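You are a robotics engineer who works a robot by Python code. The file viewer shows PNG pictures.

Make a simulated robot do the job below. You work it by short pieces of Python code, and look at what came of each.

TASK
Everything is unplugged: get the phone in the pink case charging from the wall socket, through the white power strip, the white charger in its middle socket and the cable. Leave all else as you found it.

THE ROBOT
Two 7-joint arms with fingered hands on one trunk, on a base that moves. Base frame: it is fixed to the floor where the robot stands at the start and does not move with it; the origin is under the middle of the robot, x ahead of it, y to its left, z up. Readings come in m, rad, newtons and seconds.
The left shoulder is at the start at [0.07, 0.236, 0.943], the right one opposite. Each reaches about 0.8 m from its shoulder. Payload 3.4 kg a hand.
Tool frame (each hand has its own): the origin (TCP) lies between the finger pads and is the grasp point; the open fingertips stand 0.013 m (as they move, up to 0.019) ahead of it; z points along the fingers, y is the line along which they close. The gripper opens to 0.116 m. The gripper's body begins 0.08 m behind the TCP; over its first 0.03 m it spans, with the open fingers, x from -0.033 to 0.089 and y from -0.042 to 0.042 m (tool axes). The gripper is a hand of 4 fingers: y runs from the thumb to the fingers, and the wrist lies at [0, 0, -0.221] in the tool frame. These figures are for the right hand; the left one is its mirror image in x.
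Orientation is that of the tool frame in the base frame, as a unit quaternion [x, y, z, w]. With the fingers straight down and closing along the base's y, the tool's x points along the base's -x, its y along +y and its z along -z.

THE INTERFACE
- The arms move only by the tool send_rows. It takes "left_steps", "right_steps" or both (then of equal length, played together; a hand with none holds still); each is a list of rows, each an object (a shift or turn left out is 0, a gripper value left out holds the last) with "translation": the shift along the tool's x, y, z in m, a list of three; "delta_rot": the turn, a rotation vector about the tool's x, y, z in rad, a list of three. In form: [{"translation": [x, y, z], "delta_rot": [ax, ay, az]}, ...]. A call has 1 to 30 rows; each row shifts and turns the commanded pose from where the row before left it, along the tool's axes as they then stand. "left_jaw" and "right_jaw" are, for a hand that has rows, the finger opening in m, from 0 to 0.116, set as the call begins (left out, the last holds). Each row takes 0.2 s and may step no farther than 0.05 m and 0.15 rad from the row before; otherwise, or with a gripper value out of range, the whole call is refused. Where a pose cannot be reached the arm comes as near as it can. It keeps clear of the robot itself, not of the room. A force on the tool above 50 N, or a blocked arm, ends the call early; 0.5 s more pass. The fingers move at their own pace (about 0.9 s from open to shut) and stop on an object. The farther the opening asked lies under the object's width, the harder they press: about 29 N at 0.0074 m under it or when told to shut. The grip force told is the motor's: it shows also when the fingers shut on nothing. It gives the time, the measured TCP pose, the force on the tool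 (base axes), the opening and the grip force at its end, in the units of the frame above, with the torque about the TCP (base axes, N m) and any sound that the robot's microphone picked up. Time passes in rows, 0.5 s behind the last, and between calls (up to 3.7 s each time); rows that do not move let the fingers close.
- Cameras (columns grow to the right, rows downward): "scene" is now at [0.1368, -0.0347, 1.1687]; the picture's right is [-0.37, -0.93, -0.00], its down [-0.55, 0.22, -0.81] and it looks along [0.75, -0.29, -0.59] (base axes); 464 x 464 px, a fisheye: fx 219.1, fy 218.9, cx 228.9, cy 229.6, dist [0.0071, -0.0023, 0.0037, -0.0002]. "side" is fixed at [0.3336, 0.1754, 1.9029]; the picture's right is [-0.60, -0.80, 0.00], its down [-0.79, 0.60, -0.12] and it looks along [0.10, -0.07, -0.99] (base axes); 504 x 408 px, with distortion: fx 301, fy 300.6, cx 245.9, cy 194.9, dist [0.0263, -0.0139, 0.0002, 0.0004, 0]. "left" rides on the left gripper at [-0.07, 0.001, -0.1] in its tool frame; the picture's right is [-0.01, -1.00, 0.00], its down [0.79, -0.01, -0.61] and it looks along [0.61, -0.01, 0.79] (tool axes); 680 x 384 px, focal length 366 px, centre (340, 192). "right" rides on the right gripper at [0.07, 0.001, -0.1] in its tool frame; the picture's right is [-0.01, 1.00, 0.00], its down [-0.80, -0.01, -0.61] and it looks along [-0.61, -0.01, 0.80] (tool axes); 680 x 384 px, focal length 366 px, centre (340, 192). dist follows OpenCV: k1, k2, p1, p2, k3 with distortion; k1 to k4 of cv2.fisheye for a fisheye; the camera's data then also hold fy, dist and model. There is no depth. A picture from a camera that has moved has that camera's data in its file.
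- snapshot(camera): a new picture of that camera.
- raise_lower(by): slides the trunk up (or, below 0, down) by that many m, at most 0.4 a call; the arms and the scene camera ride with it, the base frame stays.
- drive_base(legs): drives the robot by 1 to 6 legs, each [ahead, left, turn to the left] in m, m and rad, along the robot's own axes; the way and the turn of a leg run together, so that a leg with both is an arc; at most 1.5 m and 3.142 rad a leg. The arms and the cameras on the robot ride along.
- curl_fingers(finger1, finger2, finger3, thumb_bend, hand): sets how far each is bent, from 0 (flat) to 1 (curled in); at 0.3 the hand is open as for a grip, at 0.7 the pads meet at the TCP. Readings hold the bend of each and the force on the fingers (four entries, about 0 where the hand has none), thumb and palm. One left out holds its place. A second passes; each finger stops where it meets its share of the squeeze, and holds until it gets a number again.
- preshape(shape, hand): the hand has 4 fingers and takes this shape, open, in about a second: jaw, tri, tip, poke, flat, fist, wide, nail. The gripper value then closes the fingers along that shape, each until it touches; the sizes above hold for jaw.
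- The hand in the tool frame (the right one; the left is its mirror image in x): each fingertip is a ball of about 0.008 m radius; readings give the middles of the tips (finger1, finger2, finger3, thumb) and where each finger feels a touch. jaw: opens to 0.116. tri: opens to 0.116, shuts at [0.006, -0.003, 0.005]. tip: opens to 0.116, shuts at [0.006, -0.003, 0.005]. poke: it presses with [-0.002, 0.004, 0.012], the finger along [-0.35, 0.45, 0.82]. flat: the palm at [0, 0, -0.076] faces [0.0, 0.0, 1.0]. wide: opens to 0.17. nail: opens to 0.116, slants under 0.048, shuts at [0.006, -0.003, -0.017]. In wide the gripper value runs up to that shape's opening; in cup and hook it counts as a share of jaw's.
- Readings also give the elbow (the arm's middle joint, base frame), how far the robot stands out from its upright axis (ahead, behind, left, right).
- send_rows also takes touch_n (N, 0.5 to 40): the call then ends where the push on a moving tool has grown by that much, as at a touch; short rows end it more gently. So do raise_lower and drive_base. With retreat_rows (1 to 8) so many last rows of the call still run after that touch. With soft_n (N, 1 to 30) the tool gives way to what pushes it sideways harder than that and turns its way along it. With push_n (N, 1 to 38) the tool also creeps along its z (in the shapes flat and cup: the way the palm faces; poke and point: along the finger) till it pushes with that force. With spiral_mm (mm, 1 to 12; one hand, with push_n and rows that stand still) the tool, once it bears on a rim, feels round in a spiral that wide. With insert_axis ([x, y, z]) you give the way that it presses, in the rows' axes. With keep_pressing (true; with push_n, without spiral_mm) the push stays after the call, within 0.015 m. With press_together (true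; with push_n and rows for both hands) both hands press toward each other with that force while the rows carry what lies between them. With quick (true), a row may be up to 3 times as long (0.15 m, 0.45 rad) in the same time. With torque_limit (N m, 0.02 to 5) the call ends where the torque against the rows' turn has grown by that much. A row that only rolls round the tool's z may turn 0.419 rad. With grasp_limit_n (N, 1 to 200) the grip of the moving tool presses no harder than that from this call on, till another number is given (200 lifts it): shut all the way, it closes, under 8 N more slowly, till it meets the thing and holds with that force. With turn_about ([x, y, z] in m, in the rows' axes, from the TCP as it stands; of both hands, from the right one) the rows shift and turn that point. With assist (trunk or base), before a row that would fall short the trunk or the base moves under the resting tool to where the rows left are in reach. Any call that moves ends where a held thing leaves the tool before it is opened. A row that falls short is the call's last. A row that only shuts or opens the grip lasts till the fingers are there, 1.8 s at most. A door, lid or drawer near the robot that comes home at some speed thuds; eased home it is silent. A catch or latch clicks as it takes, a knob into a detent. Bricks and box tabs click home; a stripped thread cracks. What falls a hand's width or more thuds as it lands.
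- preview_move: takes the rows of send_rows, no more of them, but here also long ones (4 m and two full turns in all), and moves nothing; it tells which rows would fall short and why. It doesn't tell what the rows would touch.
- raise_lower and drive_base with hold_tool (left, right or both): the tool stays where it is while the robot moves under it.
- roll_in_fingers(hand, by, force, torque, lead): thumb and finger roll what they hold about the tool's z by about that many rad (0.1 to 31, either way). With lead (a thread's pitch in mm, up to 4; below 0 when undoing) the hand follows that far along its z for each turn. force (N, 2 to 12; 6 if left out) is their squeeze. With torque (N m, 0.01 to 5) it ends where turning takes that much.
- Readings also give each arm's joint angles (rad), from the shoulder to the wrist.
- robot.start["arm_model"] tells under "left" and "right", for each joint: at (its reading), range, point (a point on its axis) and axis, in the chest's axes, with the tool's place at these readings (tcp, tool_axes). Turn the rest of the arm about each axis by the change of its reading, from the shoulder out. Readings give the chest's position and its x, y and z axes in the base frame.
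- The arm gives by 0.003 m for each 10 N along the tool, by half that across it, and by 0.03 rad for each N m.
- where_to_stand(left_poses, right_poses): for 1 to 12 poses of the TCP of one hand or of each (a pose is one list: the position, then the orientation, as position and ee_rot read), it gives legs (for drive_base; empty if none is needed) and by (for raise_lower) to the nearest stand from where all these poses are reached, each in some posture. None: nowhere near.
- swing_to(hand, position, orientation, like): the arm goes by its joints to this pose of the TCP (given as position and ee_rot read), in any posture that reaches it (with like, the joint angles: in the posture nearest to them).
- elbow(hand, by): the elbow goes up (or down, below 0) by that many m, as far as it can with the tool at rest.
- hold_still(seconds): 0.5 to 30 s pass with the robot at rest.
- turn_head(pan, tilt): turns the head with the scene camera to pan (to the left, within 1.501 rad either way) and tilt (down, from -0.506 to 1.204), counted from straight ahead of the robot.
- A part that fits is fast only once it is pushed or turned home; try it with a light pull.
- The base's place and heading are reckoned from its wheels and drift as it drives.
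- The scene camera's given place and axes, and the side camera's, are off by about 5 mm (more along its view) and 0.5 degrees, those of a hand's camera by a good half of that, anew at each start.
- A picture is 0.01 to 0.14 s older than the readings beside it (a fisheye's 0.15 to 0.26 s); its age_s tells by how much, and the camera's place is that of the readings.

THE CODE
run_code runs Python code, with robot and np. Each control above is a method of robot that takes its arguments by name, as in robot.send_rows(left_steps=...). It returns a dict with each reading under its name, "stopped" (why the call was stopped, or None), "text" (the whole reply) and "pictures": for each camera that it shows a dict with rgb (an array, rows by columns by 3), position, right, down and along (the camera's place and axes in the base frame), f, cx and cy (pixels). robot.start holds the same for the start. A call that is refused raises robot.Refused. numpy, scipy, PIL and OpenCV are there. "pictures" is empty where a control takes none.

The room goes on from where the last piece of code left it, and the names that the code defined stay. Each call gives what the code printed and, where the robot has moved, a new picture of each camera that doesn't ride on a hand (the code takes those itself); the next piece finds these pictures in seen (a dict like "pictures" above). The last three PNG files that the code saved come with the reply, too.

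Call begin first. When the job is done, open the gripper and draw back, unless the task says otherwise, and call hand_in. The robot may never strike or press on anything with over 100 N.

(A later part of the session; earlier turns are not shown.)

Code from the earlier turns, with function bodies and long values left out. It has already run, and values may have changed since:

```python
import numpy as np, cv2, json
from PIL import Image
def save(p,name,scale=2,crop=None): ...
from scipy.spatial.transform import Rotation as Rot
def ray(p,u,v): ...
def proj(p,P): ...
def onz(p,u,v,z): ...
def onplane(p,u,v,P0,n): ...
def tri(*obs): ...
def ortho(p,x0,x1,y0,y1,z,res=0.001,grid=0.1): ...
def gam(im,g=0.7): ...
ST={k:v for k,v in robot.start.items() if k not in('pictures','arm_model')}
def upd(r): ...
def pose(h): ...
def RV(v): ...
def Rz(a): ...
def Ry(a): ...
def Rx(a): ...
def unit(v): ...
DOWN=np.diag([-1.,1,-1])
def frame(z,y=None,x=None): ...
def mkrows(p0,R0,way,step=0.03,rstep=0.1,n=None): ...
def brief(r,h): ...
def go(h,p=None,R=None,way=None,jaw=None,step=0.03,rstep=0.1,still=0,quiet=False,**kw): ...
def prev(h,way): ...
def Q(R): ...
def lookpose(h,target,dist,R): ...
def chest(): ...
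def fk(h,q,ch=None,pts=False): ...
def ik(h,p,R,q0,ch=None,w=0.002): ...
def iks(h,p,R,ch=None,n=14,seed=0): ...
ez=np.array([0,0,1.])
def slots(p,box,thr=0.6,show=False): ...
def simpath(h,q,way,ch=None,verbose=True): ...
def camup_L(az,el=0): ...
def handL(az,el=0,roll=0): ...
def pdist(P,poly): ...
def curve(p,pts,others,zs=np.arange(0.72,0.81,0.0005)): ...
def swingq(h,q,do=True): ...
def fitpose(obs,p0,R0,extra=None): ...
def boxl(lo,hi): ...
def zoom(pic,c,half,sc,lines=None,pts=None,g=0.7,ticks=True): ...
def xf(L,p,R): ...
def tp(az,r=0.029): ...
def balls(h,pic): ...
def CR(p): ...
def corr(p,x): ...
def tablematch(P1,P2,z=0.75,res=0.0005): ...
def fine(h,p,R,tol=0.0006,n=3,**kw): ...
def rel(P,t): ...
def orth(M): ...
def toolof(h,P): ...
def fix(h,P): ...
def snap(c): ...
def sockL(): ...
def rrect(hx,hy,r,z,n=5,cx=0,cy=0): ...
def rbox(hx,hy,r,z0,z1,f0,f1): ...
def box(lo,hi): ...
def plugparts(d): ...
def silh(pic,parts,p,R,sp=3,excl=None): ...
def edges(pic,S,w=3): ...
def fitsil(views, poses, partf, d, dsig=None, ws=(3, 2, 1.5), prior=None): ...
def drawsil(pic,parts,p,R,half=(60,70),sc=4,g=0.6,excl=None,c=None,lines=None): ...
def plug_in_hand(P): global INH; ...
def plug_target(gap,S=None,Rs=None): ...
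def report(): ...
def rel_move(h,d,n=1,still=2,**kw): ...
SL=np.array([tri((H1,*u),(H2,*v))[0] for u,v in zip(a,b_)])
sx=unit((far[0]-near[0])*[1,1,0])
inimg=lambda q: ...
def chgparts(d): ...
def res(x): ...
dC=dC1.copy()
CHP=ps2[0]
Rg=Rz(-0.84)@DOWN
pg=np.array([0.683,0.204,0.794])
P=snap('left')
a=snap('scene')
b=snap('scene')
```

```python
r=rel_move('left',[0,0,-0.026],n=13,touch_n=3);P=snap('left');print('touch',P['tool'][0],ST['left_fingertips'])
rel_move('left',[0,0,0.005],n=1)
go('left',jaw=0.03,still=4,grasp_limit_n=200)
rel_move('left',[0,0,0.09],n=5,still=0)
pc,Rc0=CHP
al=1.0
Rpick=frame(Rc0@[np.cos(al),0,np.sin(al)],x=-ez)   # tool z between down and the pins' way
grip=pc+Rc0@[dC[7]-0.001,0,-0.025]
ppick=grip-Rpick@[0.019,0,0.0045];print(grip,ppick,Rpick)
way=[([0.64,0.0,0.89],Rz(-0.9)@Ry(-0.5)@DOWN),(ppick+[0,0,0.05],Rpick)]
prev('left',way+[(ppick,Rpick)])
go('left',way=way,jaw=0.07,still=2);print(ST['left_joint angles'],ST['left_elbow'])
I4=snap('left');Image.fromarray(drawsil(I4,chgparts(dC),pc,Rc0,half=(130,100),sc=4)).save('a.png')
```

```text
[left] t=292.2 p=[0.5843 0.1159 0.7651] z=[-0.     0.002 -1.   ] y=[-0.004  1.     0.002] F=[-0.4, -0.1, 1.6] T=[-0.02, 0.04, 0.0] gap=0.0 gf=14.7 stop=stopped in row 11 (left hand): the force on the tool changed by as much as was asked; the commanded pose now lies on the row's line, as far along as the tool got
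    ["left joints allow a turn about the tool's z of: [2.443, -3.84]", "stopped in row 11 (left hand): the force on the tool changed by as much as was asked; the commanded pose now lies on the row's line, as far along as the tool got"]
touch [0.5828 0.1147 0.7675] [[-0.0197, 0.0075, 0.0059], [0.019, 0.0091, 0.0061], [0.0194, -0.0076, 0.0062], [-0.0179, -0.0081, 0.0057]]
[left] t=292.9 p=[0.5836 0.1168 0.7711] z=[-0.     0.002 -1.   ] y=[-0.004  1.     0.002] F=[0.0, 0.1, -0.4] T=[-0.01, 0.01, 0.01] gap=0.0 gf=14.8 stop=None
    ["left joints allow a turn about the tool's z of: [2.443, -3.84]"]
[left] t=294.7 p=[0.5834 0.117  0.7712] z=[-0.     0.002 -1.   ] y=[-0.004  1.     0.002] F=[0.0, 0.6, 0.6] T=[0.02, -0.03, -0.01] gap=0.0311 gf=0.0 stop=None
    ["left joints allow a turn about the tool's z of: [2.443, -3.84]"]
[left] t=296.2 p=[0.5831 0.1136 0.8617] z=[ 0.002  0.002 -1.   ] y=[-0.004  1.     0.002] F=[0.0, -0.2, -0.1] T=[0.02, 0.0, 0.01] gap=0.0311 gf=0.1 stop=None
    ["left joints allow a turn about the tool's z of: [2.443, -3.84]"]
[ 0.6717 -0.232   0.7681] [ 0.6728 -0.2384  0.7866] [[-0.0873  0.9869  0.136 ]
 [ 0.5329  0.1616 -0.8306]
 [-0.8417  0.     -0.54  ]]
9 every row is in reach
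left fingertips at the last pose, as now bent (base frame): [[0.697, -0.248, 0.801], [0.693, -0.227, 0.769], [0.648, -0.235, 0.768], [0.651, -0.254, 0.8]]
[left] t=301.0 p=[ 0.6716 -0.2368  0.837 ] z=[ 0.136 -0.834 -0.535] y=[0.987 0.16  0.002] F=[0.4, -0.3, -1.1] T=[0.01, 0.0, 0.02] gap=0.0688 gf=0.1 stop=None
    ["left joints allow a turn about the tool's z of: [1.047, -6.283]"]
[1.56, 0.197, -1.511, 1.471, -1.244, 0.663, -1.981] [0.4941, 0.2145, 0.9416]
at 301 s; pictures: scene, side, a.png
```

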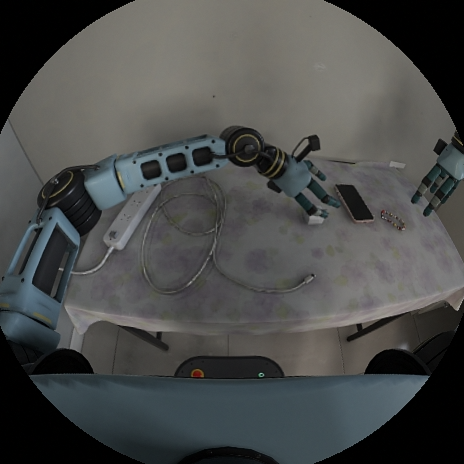

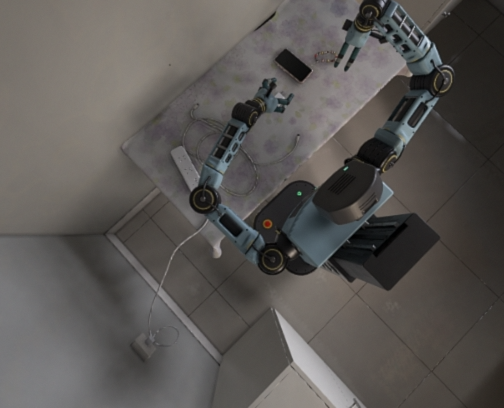

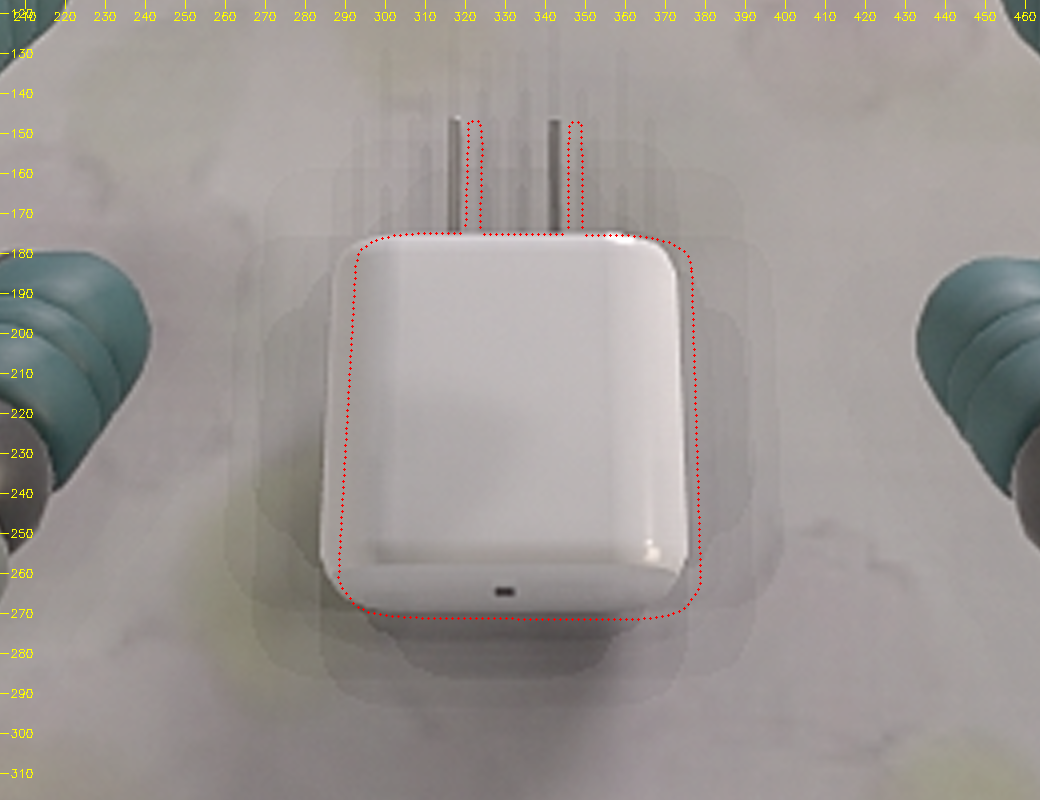

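```python
(q,),d_=fitsil([(I4,0,None)],[(pc+Rpick[:,1]*0.0023,Rc0)],chgparts,dC,np.full(9,0.0003),ws=(1.5,1.5),prior=lambda ps:[300*ps[0][1][2,1],300*ps[0][1][2,2],(ps[0][0][2]-0.777)/0.0005])
print(q,d_);pc,Rc0=q
Rpick=frame(Rc0@[np.cos(al),0,np.sin(al)],x=-ez)
grip=pc+Rc0@[dC[7]-0.0005,0,-0.025];ppick=grip-Rpick@[0.019,0,0.0045]
go('left',ppick,Rpick,jaw=0.06,step=0.01,still=2,touch_n=4)
I5=snap('left');Image.fromarray(drawsil(I5,chgparts(dC),pc,Rc0,half=(130,100),sc=4,lines=balls('left',I5))).save('a.png')
```

```text
n [143] med 0.21
(array([ 0.6782, -0.2564,  0.7768]), array([[ 0.0001,  0.9845,  0.1753],
       [-0.0006,  0.1753, -0.9845],
       [-1.    ,  0.    ,  0.0006]])) [ 0.0157  0.0215  0.0089  0.041   0.0014  0.0014  0.0161  0.0096 -0.0001]
[left] t=303.6 p=[ 0.6753 -0.2372  0.7864] z=[ 0.144 -0.831 -0.537] y=[ 0.985  0.171 -0.001] F=[0.0, -0.4, -0.5] T=[-0.01, 0.01, 0.03] gap=0.0595 gf=0.0 stop=None
    ["left joints allow a turn about the tool's z of: [0.873, -6.283]"]
at 304 s; pictures: scene, side, a.png
```

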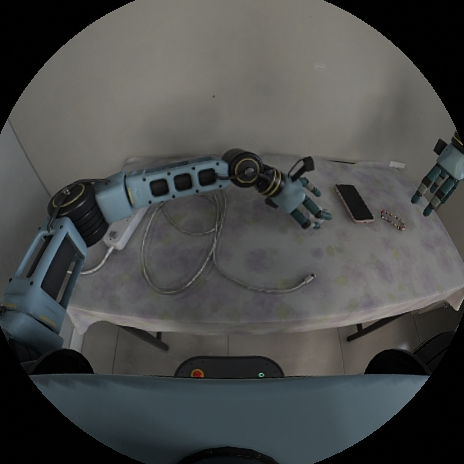

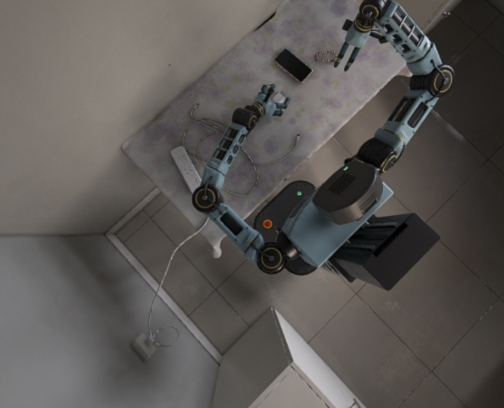

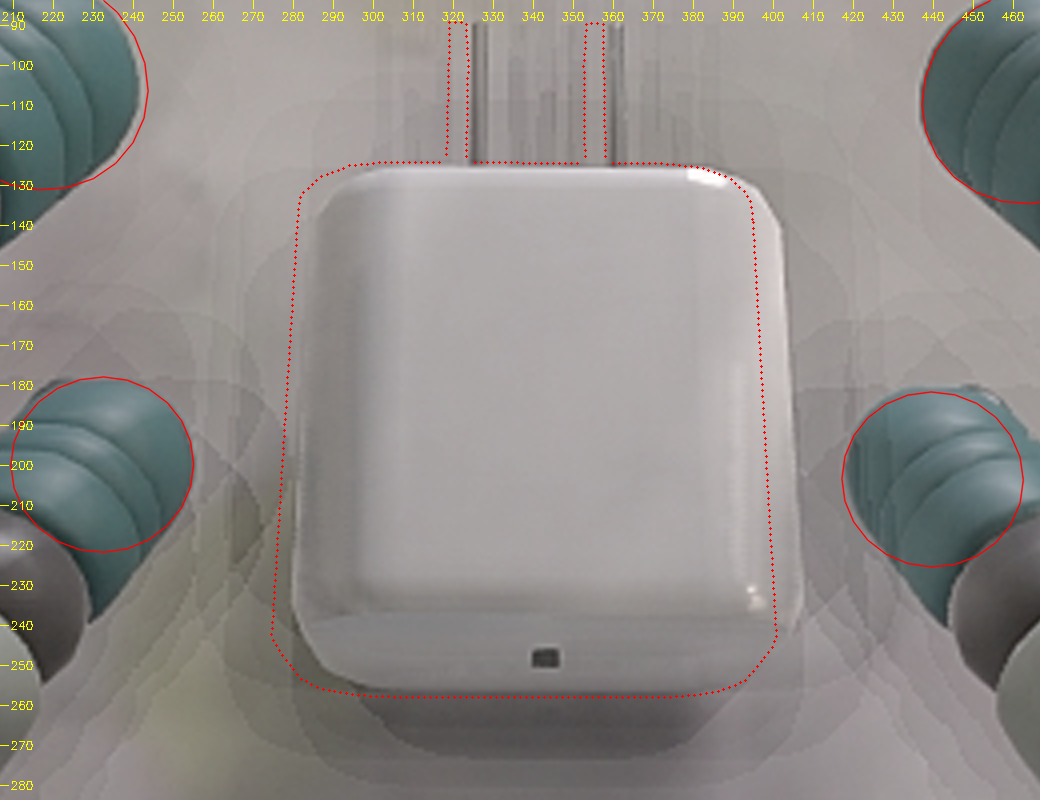

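```python
rel_move('left',-0.0018*Rpick[:,1])
r=upd(robot.curl_fingers(finger2=0.8,finger3=0.8,hand='left'));brief(r,'left');print(ST['left_fingertips'],ST['left_finger forces'],ST['left_bend'])
r=upd(robot.hold_still(seconds=1));print(ST['left_fingertips'],ST['left_finger forces'],ST['left_bend'])
I6=snap('left');Image.fromarray(zoom(I6,(340,170),(130,110),4,balls('left',I6),g=0.6)).save('a.png')
```

```text
[left] t=304.3 p=[ 0.6754 -0.2379  0.7877] z=[ 0.144 -0.831 -0.537] y=[ 0.985  0.171 -0.001] F=[0.7, 0.0, 0.1] T=[-0.05, 0.01, 0.01] gap=0.0595 gf=0.1 stop=None
    ["left joints allow a turn about the tool's z of: [0.873, -6.283]"]
[left] t=305.2 p=[ 0.6753 -0.238   0.7877] z=[ 0.144 -0.831 -0.537] y=[ 0.985  0.171 -0.001] F=[0.8, 0.3, -0.6] T=[-0.02, 0.05, -0.02] gap=0.0603 gf=8.7 stop=None
[[-0.0185, 0.0373, 0.005], [0.0185, 0.0271, 0.0051], [0.0194, -0.0271, 0.0042], [-0.0183, -0.038, 0.0051]] [0.0, 8.4, 8.4, 0.0, 0.0, 0.1] [0.5, 0.57, 0.57, 0.49]
[[-0.0185, 0.0373, 0.005], [0.0185, 0.0271, 0.0051], [0.0194, -0.0271, 0.0042], [-0.0183, -0.038, 0.0051]] [0.0, 8.5, 8.4, 0.1, 0.1, 0.1] [0.5, 0.57, 0.57, 0.49]
at 306 s; pictures: scene, side, a.png
```

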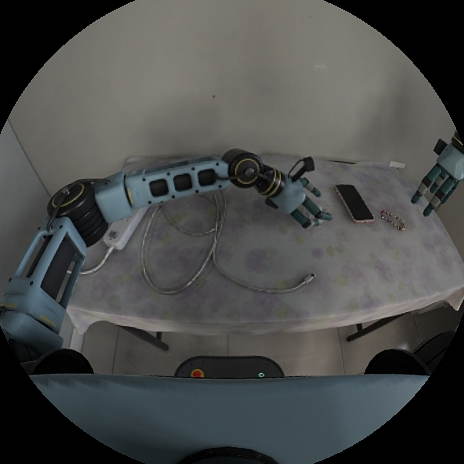

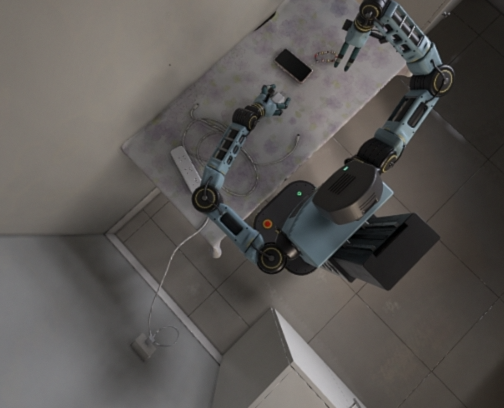

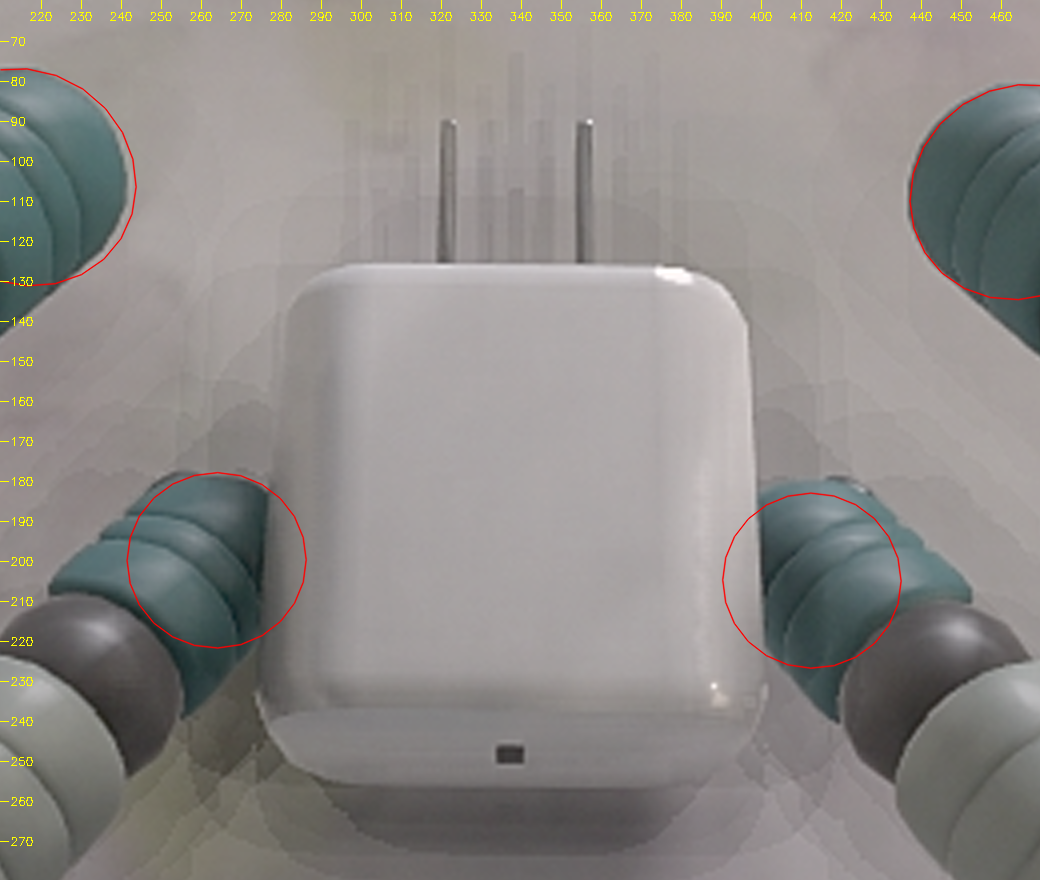

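```python
go('left',jaw=0.0,still=6);print(ST['left_fingertips'],ST['left_finger forces'],ST['left_bend'])
r=upd(robot.curl_fingers(finger1=0.5,thumb_bend=0.5,hand='left'));brief(r,'left');print(ST['left_fingertips'],ST['left_finger forces'],ST['left_bend'])
r=upd(robot.hold_still(seconds=1));print(ST['left_fingertips'],ST['left_finger forces'],ST['left_bend'])
I6=snap('left');Image.fromarray(zoom(I6,(340,170),(130,110),4,balls('left',I6),g=0.6)).save('a.png')
```

```text
[left] t=312.6 p=[ 0.6753 -0.238   0.7876] z=[ 0.144 -0.831 -0.537] y=[ 0.985  0.171 -0.001] F=[-0.4, -0.1, -0.3] T=[0.0, -0.04, 0.0] gap=0.0111 gf=28.6 stop=None
    ["left joints allow a turn about the tool's z of: [0.873, -6.283]"]
[[-0.0194, 0.0068, 0.0041], [0.0194, 0.026, 0.004], [0.0186, -0.0261, 0.004], [-0.0177, -0.0034, 0.0033]] [0.1, 26.0, 26.0, 0.0, 0.1, 0.0] [0.71, 0.58, 0.58, 0.72]
[left] t=313.8 p=[ 0.6753 -0.2379  0.7876] z=[ 0.144 -0.831 -0.537] y=[ 0.985  0.171 -0.001] F=[-0.1, -1.3, -0.6] T=[-0.04, 0.02, 0.02] gap=0.0521 gf=26.3 stop=None
[[-0.0188, 0.0296, 0.0038], [0.0194, 0.026, 0.004], [0.0186, -0.0261, 0.004], [-0.0179, -0.0378, 0.0046]] [0.0, 26.0, 26.0, 0.1, 0.0, 0.0] [0.55, 0.58, 0.58, 0.5]
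[[-0.0188, 0.0305, 0.005], [0.0194, 0.026, 0.004], [0.0186, -0.0261, 0.004], [-0.0179, -0.0378, 0.0046]] [0.0, 26.0, 26.0, 0.0, 0.0, 0.0] [0.54, 0.58, 0.58, 0.5]
at 315 s; pictures: scene, side, a.png
```

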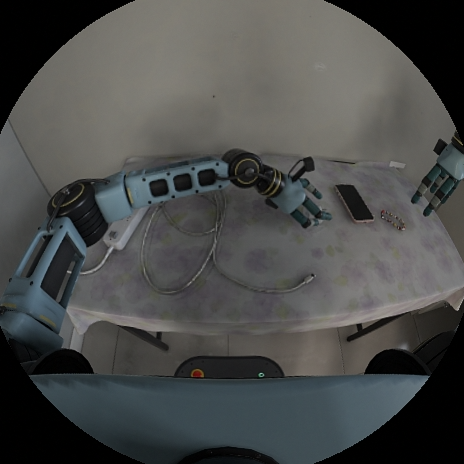

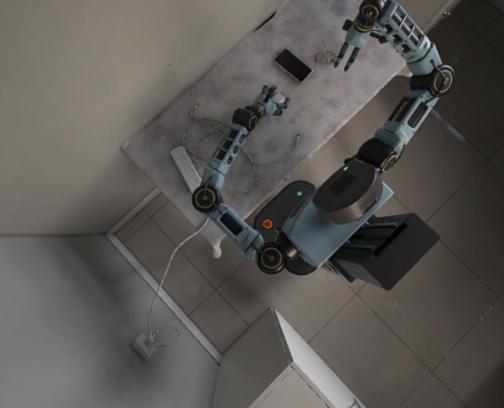

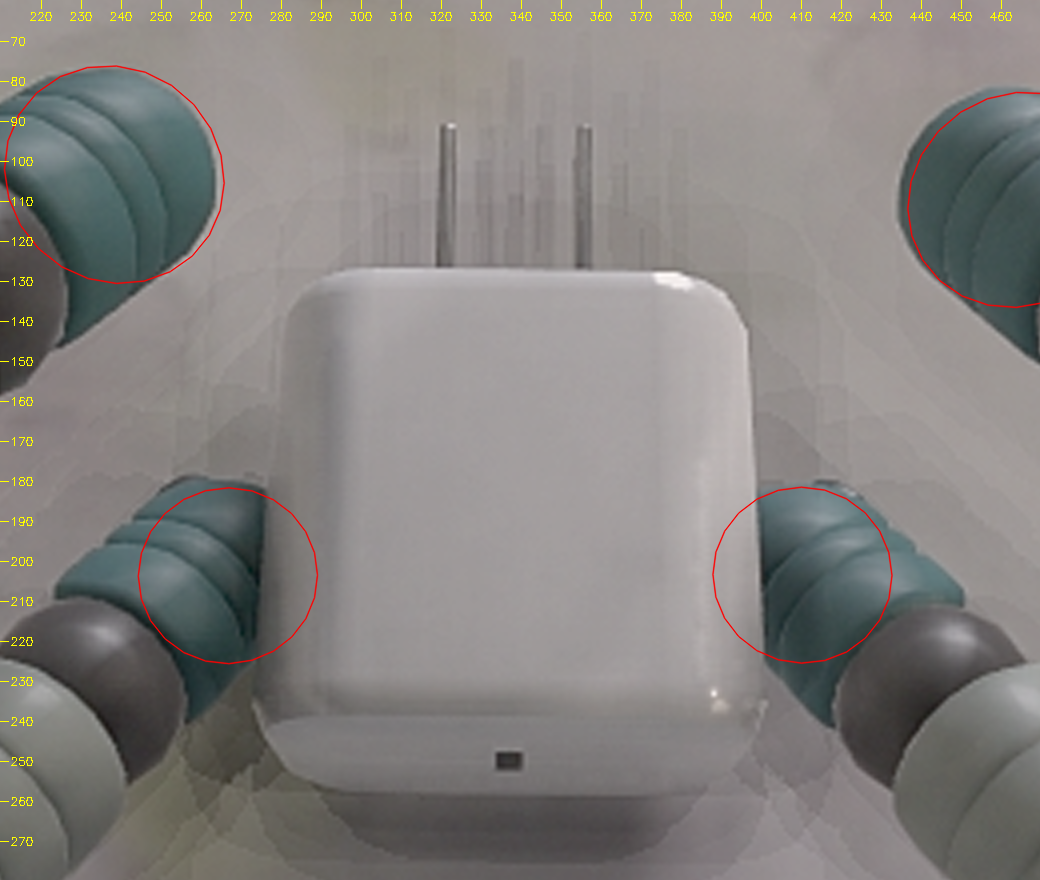

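```python
(q,),dC2=fitsil([(I6,0,None)],[(pc+[0,0.0005,0],Rc0)],chgparts,d_,np.full(9,0.0003),ws=(4,2,1.5),prior=lambda ps:[1000*ps[0][1][2,2]])
print(q,dC2);p,R=I6['tool'];CIN=(R.T@(q[0]-p),R.T@q[1]);CIN0=CIN
def chg_in_hand(P,ws=(3,2,1.5)):
    global CIN
    p,R=P['tool'];(q,),_=fitsil([(P,0,None)],[(p+R@CIN[0],R@CIN[1])],chgparts,dC2,ws=ws)
    CIN=(R.T@(q[0]-p),R.T@q[1]);print('in hand tip',CIN[0]+CIN[1]@[0,0,.016],'rot vs first',Rot.from_matrix(CIN0[1].T@CIN[1]).as_rotvec());return q
chg_in_hand(I6)
MS=(SL[0]+SL[1])/2;MS[2]=0.778
RS_=frame([0,0,-1],y=sx);print(RS_)
def chg_target(gap):
    R=RS_@CIN[1].T;return MS+[0,0,gap+0.016]-R@CIN[0],R
pT,RT=chg_target(0.04)
way=[(p+[0,0,0.06],R),([0.66,0.0,0.89],Rot.from_matrix([R,RT]).mean().as_matrix()),(pT+[0,-0.03,0.02],RT),(pT,RT)]
r=prev('left',way)
if 'every row' in r['text']:
    go('left',way=way,step=0.02,rstep=0.08,still=2);print(ST['left_joint angles'],ST['left_finger forces'])
    J1=snap('left');q=chg_in_hand(J1);save(gam(J1['rgb']),'a.png',2)
```

```text
n [187] med 0.26
(array([ 0.6782, -0.2541,  0.7778]), array([[ 0.0247,  0.9834,  0.18  ],
       [ 0.0046,  0.1799, -0.9837],
       [-0.9997,  0.0251, -0.    ]])) [ 0.016   0.0216  0.0092  0.0411  0.0043  0.0015  0.0162  0.0095 -0.0014]
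n [182] med 0.27
in hand tip [-0.0094  0.002   0.0327] rot vs first [ 0.0025  0.0158 -0.0164]
[[ 0.1313  0.9913  0.    ]
 [ 0.9913 -0.1313  0.    ]
 [ 0.      0.     -1.    ]]
9 every row is in reach
left fingertips at the last pose, as now bent (base frame): [[0.677, 0.172, 0.838], [0.676, 0.204, 0.859], [0.624, 0.211, 0.86], [0.61, 0.181, 0.84]]
[left] t=321.0 p=[0.649  0.188  0.8531] z=[ 0.055  0.523 -0.851] y=[ 0.993 -0.122 -0.011] F=[-0.8, 0.1, -0.4] T=[-0.02, 0.01, 0.04] gap=0.0529 gf=25.9 stop=None
    ["left joints allow a turn about the tool's z of: [0.524, -5.411]"]
[2.192, 0.49, -2.035, 1.655, -1.438, 1.796, -2.403] [0.0, 26.1, 26.1, 0.0, 0.0, 0.0]
n [163] med 0.24
in hand tip [-0.0091  0.002   0.0332] rot vs first [ 0.0057  0.0201 -0.036 ]
at 321 s; pictures: scene, side, a.png
```

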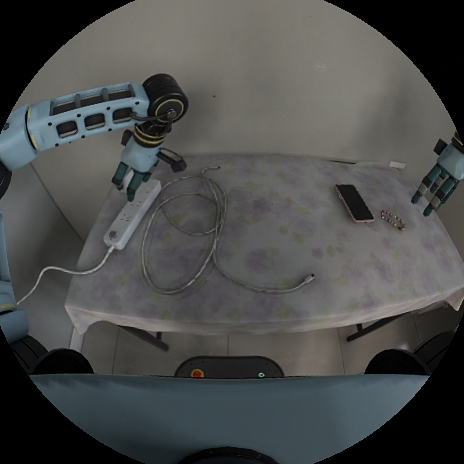

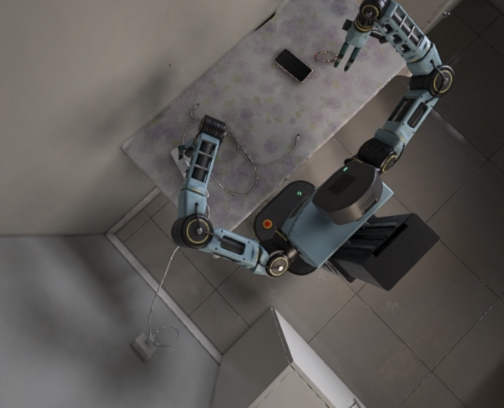

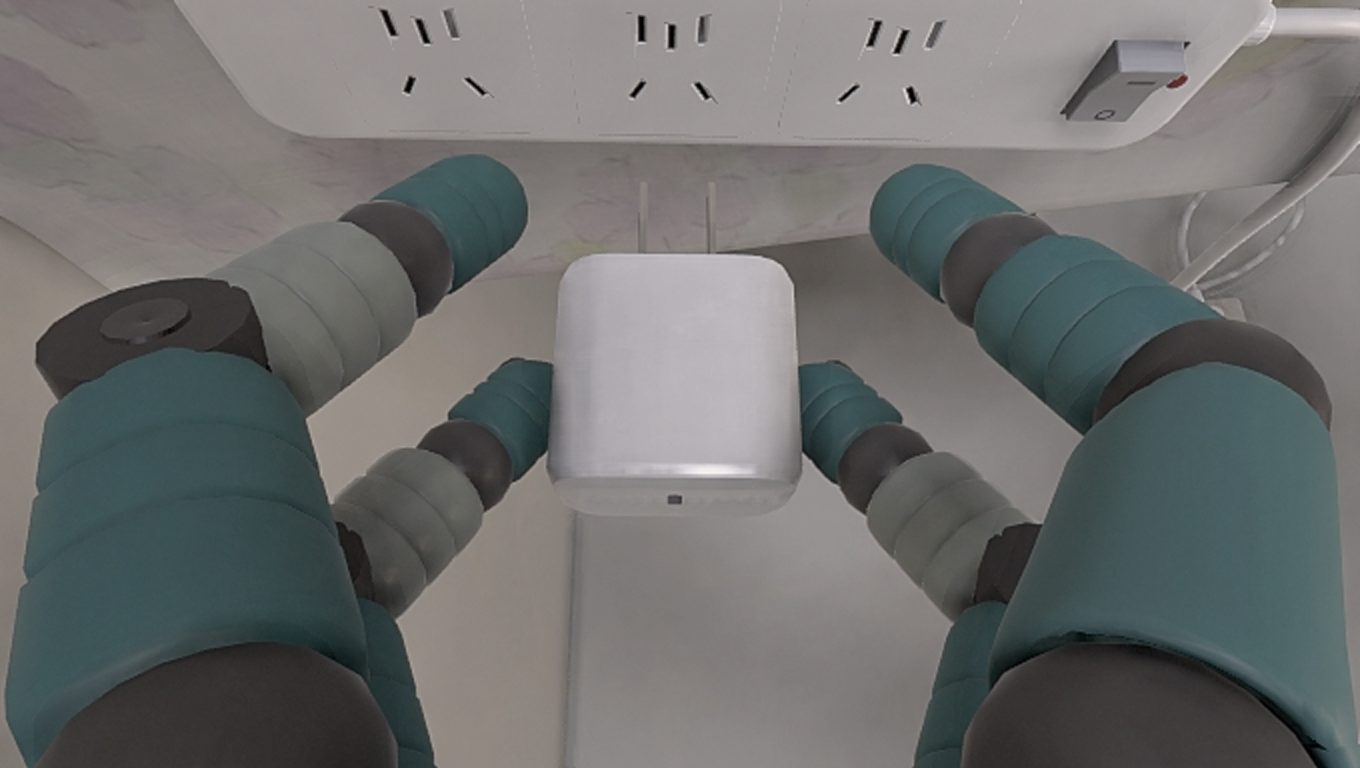

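```python
p,R=J1['tool']
dS=dC2.copy();dS[8]=0;dS[4]=0.0015
Rn=frame([-np.cos(1.0),0,np.sin(1.0)],y=[0,1,0])
CIN=(np.array([0.019,0,0.0045])-Rn@[0.009,0,-0.0245],Rn);print(CIN,CIN0)
sig=np.full(9,0.0004);sig[8]=0.00002
(q,),dC2=fitsil([(J1,0,None)],[(p+R@CIN[0],R@CIN[1])],chgparts,dS,sig,ws=(6,4,2,1.5),prior=lambda ps:[100*Rot.from_matrix((R@Rn).T@ps[0][1]).as_rotvec()[k] for k in(1,2)])
print(dC2);CIN=(R.T@(q[0]-p),R.T@q[1]);CIN0=CIN;print(CIN[0]+CIN[1]@[0,0,.016],Rot.from_matrix(Rn.T@CIN[1]).as_rotvec())
def slotL():
    L=[]
    for y in(.00635,-.00635):L+=[(np.array([-.0035,y,0]),np.array([.0035,y,0]))]
    return L
Image.fromarray(drawsil(J1,chgparts(dC2),*q,half=(85,135),c=(338,135),sc=4,lines=xf(slotL(),MS,RS_)+[(q[0]+q[1]@[0.0095-.0042,0,-dC2[3]],q[0]+q[1]@[0.0095+.0042,0,-dC2[3]])])).save('a.png')
```

```text
(array([-0.0018,  0.    ,  0.0203]), array([[ 0.8415,  0.    , -0.5403],
       [-0.    ,  1.    ,  0.    ],
       [ 0.5403,  0.    ,  0.8415]])) (array([-0.0013,  0.0019,  0.0186]), array([[ 0.843 , -0.0163, -0.5377],
       [ 0.0254,  0.9996,  0.0095],
       [ 0.5373, -0.0217,  0.8431]]))
n [189] med 0.23
[ 0.0163  0.0215  0.0093  0.0412  0.0039  0.0028  0.0163  0.0095 -0.    ]
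[-0.0095  0.0004  0.0333] [-0.0025  0.0258  0.0011]
at 321 s; pictures: a.png
```

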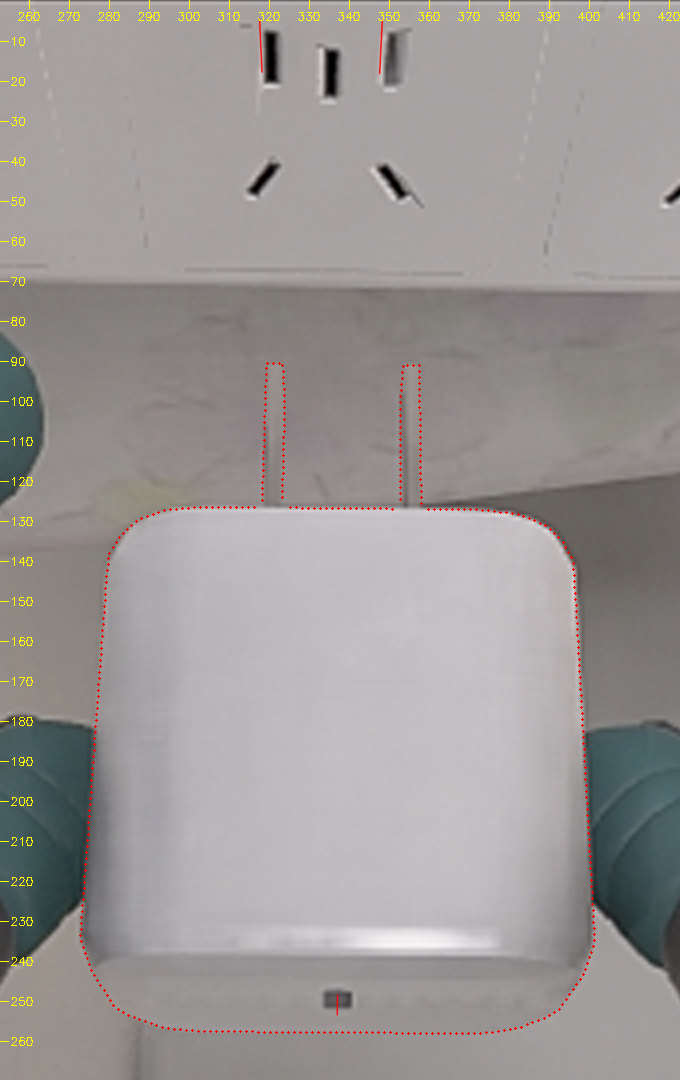

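```python
def slotfind(P,guess):
    # pair centre from the dark middle slot and the dark outer slot, on the strip's top plane
    def cen(X):
        u=proj(P,X)[0];g=cv2.cvtColor(P['rgb'],cv2.COLOR_RGB2GRAY).astype(float)
        u0,v0=int(round(u[0]))-7,int(round(u[1]))-13;w=g[max(v0,0):v0+27,u0:u0+15];bg=np.median(w);d=np.clip(0.8-w/bg,0,1)
        yy,xx=np.mgrid[:w.shape[0],:w.shape[1]];return (xx*d).sum()/d.sum()+u0,(yy*d).sum()/d.sum()+max(v0,0)
    a=onz(P,*cen(guess+RS_@[0.0022,0,0]),0.778)-RS_@[0.0022,0,0]
    b=onz(P,*cen(guess+RS_@[0,.00635,0]),0.778)-RS_@[0,.00635,0]
    return a,b
def crep(show=None):
    P=snap('left');q=chg_in_hand(P);tip=q[0]+q[1]@[0,0,.0162]
    a,b=slotfind(P,MS);print('tip-slot mm',1000*RS_.T@(tip-a),1000*RS_.T@(tip-b),'rot',Rot.from_matrix(RS_.T@q[1]).as_rotvec(),'slot',a)
    if show:Image.fromarray(drawsil(P,chgparts(dC2),*q,half=(60,50),c=(338,90),sc=8,lines=xf(slotL(),(a+b)/2,RS_))).save(show)
    return P,q,tip,(a+b)/2
print(slotfind(J1,MS))
MS=np.mean(slotfind(J1,MS),0)*0.5+MS*0.5
go('left',*chg_target(0.008),step=0.006,rstep=0.02,still=2,touch_n=4)
J2,q,tip,ms=crep('a.png')
```

```text
(array([0.65  , 0.1987, 0.778 ]), array([0.6501, 0.199 , 0.778 ]))
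[left] t=322.9 p=[0.65   0.1918 0.8195] z=[ 0.065  0.513 -0.856] y=[ 0.992 -0.13  -0.002] F=[-0.9, 0.7, -0.8] T=[0.0, 0.02, 0.03] gap=0.0529 gf=26.3 stop=None
    ["left joints allow a turn about the tool's z of: [0.524, -5.411]"]
n [189] med 0.23
in hand tip [-0.0094  0.0004  0.0335] rot vs first [-0.      0.0026 -0.0013]
tip-slot mm [-0.7652  0.5238 -6.8352] [-0.8362  0.4036 -6.8352] rot [-0.0007  0.0003 -0.0014] slot [0.6504 0.2021 0.778 ]
at 323 s; pictures: scene, side, a.png
```

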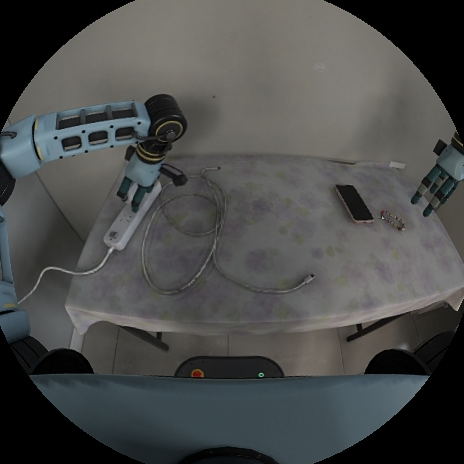

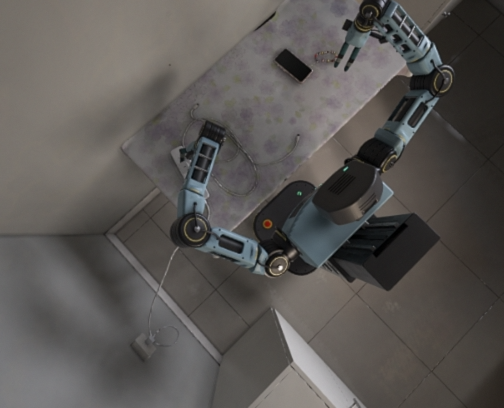

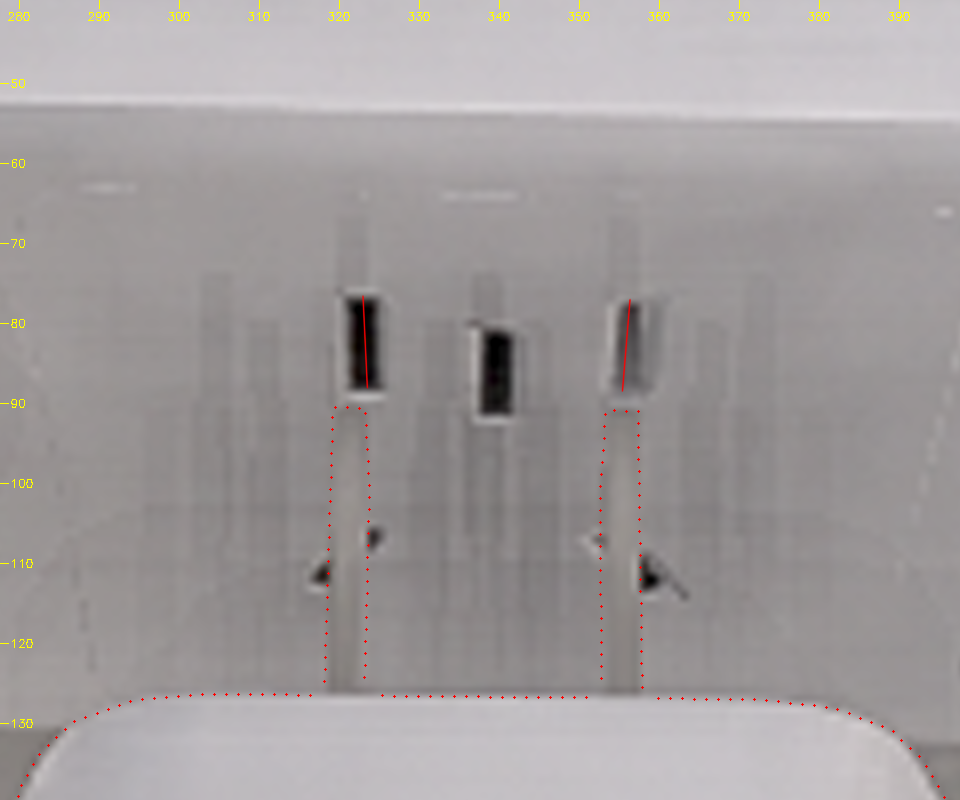

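```python
rel_move('left',RS_@[0,-0.0005,0.002],n=1)
r=rel_move('left',RS_@[0,0,0.008],n=8,touch_n=3)
J3,q,tip,ms=crep('a.png')
```

```text
[left] t=323.7 p=[0.6501 0.1904 0.8159] z=[ 0.065  0.513 -0.856] y=[ 0.992 -0.13  -0.002] F=[0.2, -0.3, -1.3] T=[-0.01, 0.01, 0.01] gap=0.0529 gf=26.0 stop=None
    ["left joints allow a turn about the tool's z of: [0.524, -5.411]"]
[left] t=325.2 p=[0.65   0.1928 0.8148] z=[ 0.066  0.516 -0.854] y=[ 0.991 -0.131 -0.003] F=[0.3, 0.6, 1.9] T=[0.04, 0.02, 0.04] gap=0.0529 gf=26.2 stop=stopped in row 5 (left hand): the force on the tool changed by as much as was asked; the commanded pose now lies on the row's line, as far along as the tool got
    ["left joints allow a turn about the tool's z of: [0.524, -5.411]", "stopped in row 5 (left hand): the force on the tool changed by as much as was asked; the commanded pose now lies on the row's line, as far along as the tool got"]
n [190] med 0.25
in hand tip [-0.0095  0.0004  0.0331] rot vs first [-0.0016 -0.0052  0.007 ]
tip-slot mm [-2.8995 -0.1165 -3.9325] [-2.0777 -0.1278 -3.9325] rot [-0.0033 -0.0062  0.0075] slot [0.6507 0.2028 0.778 ]
at 325 s; pictures: scene, side, a.png
```

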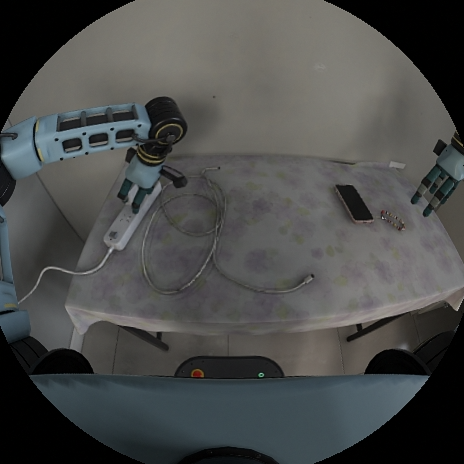

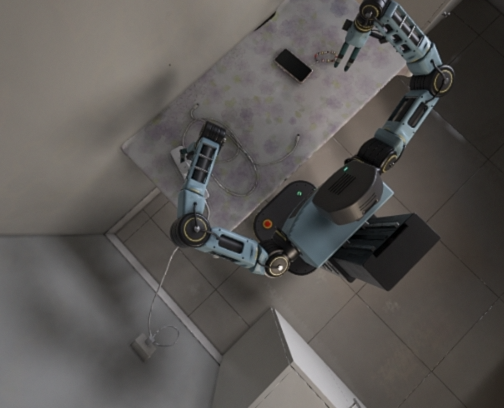

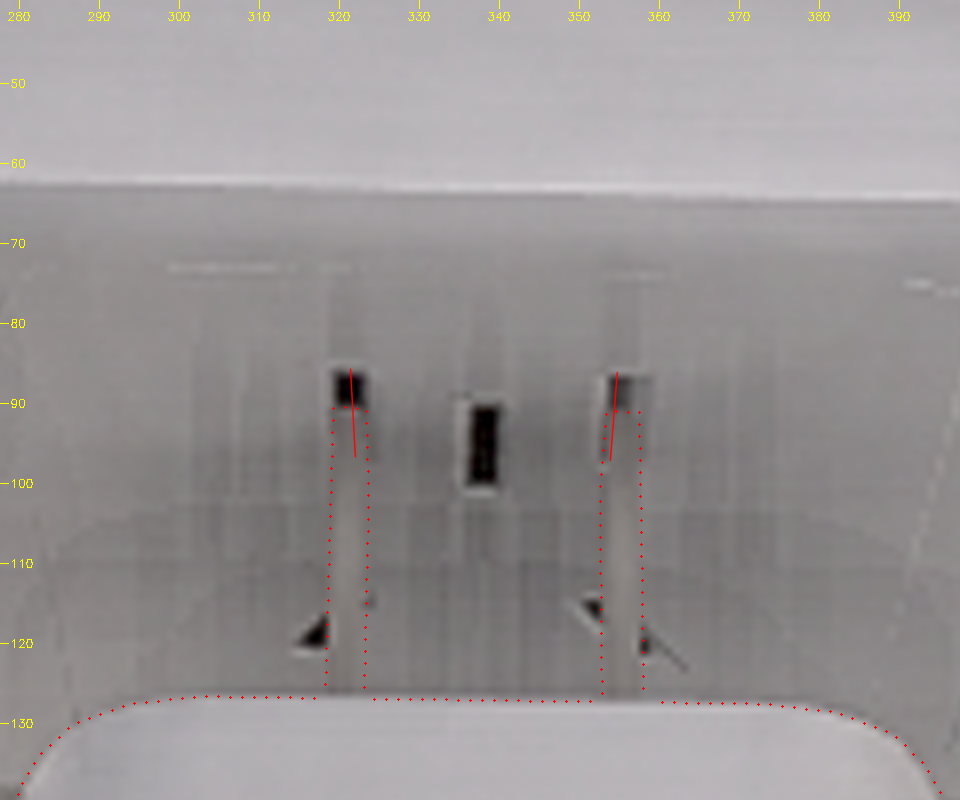

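```python
rel_move('left',RS_@[0,0,-0.0025],n=1,still=1)
rel_move('left',RS_@[-0.0023,0,0],n=1,still=1)
r=rel_move('left',RS_@[0,0,0.007],n=7,touch_n=4)
J4,q,tip,ms=crep('a.png')
```

```text
[left] t=326.0 p=[0.6492 0.1903 0.8173] z=[ 0.065  0.516 -0.854] y=[ 0.992 -0.13  -0.003] F=[0.3, 0.0, -0.6] T=[-0.01, 0.03, 0.02] gap=0.0529 gf=26.3 stop=None
    ["left joints allow a turn about the tool's z of: [0.524, -5.411]"]
[left] t=326.5 p=[0.6499 0.1891 0.8179] z=[ 0.065  0.516 -0.854] y=[ 0.992 -0.13  -0.003] F=[0.3, 1.2, -1.0] T=[-0.02, 0.01, 0.01] gap=0.0529 gf=26.2 stop=None
    ["left joints allow a turn about the tool's z of: [0.524, -5.411]"]
[left] t=328.2 p=[0.6493 0.188  0.8147] z=[ 0.065  0.516 -0.854] y=[ 0.992 -0.13  -0.003] F=[-1.5, 0.3, 2.1] T=[0.06, -0.05, 0.02] gap=0.0529 gf=26.1 stop=stopped in row 6 (left hand): the force on the tool changed by as much as was asked; the commanded pose now lies on the row's line, as far along as the tool got
    ["left joints allow a turn about the tool's z of: [0.524, -5.411]", "stopped in row 6 (left hand): the force on the tool changed by as much as was asked; the commanded pose now lies on the row's line, as far along as the tool got"]
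n [189] med 0.25
in hand tip [-0.0094  0.0002  0.0331] rot vs first [ 0.0031 -0.0034  0.0063]
tip-slot mm [-4.9368  0.5719 -3.5224] [-4.633   0.6156 -3.5224] rot [ 0.0017 -0.0039  0.0059] slot [0.6496 0.2018 0.778 ]
at 328 s; pictures: scene, side, a.png
```

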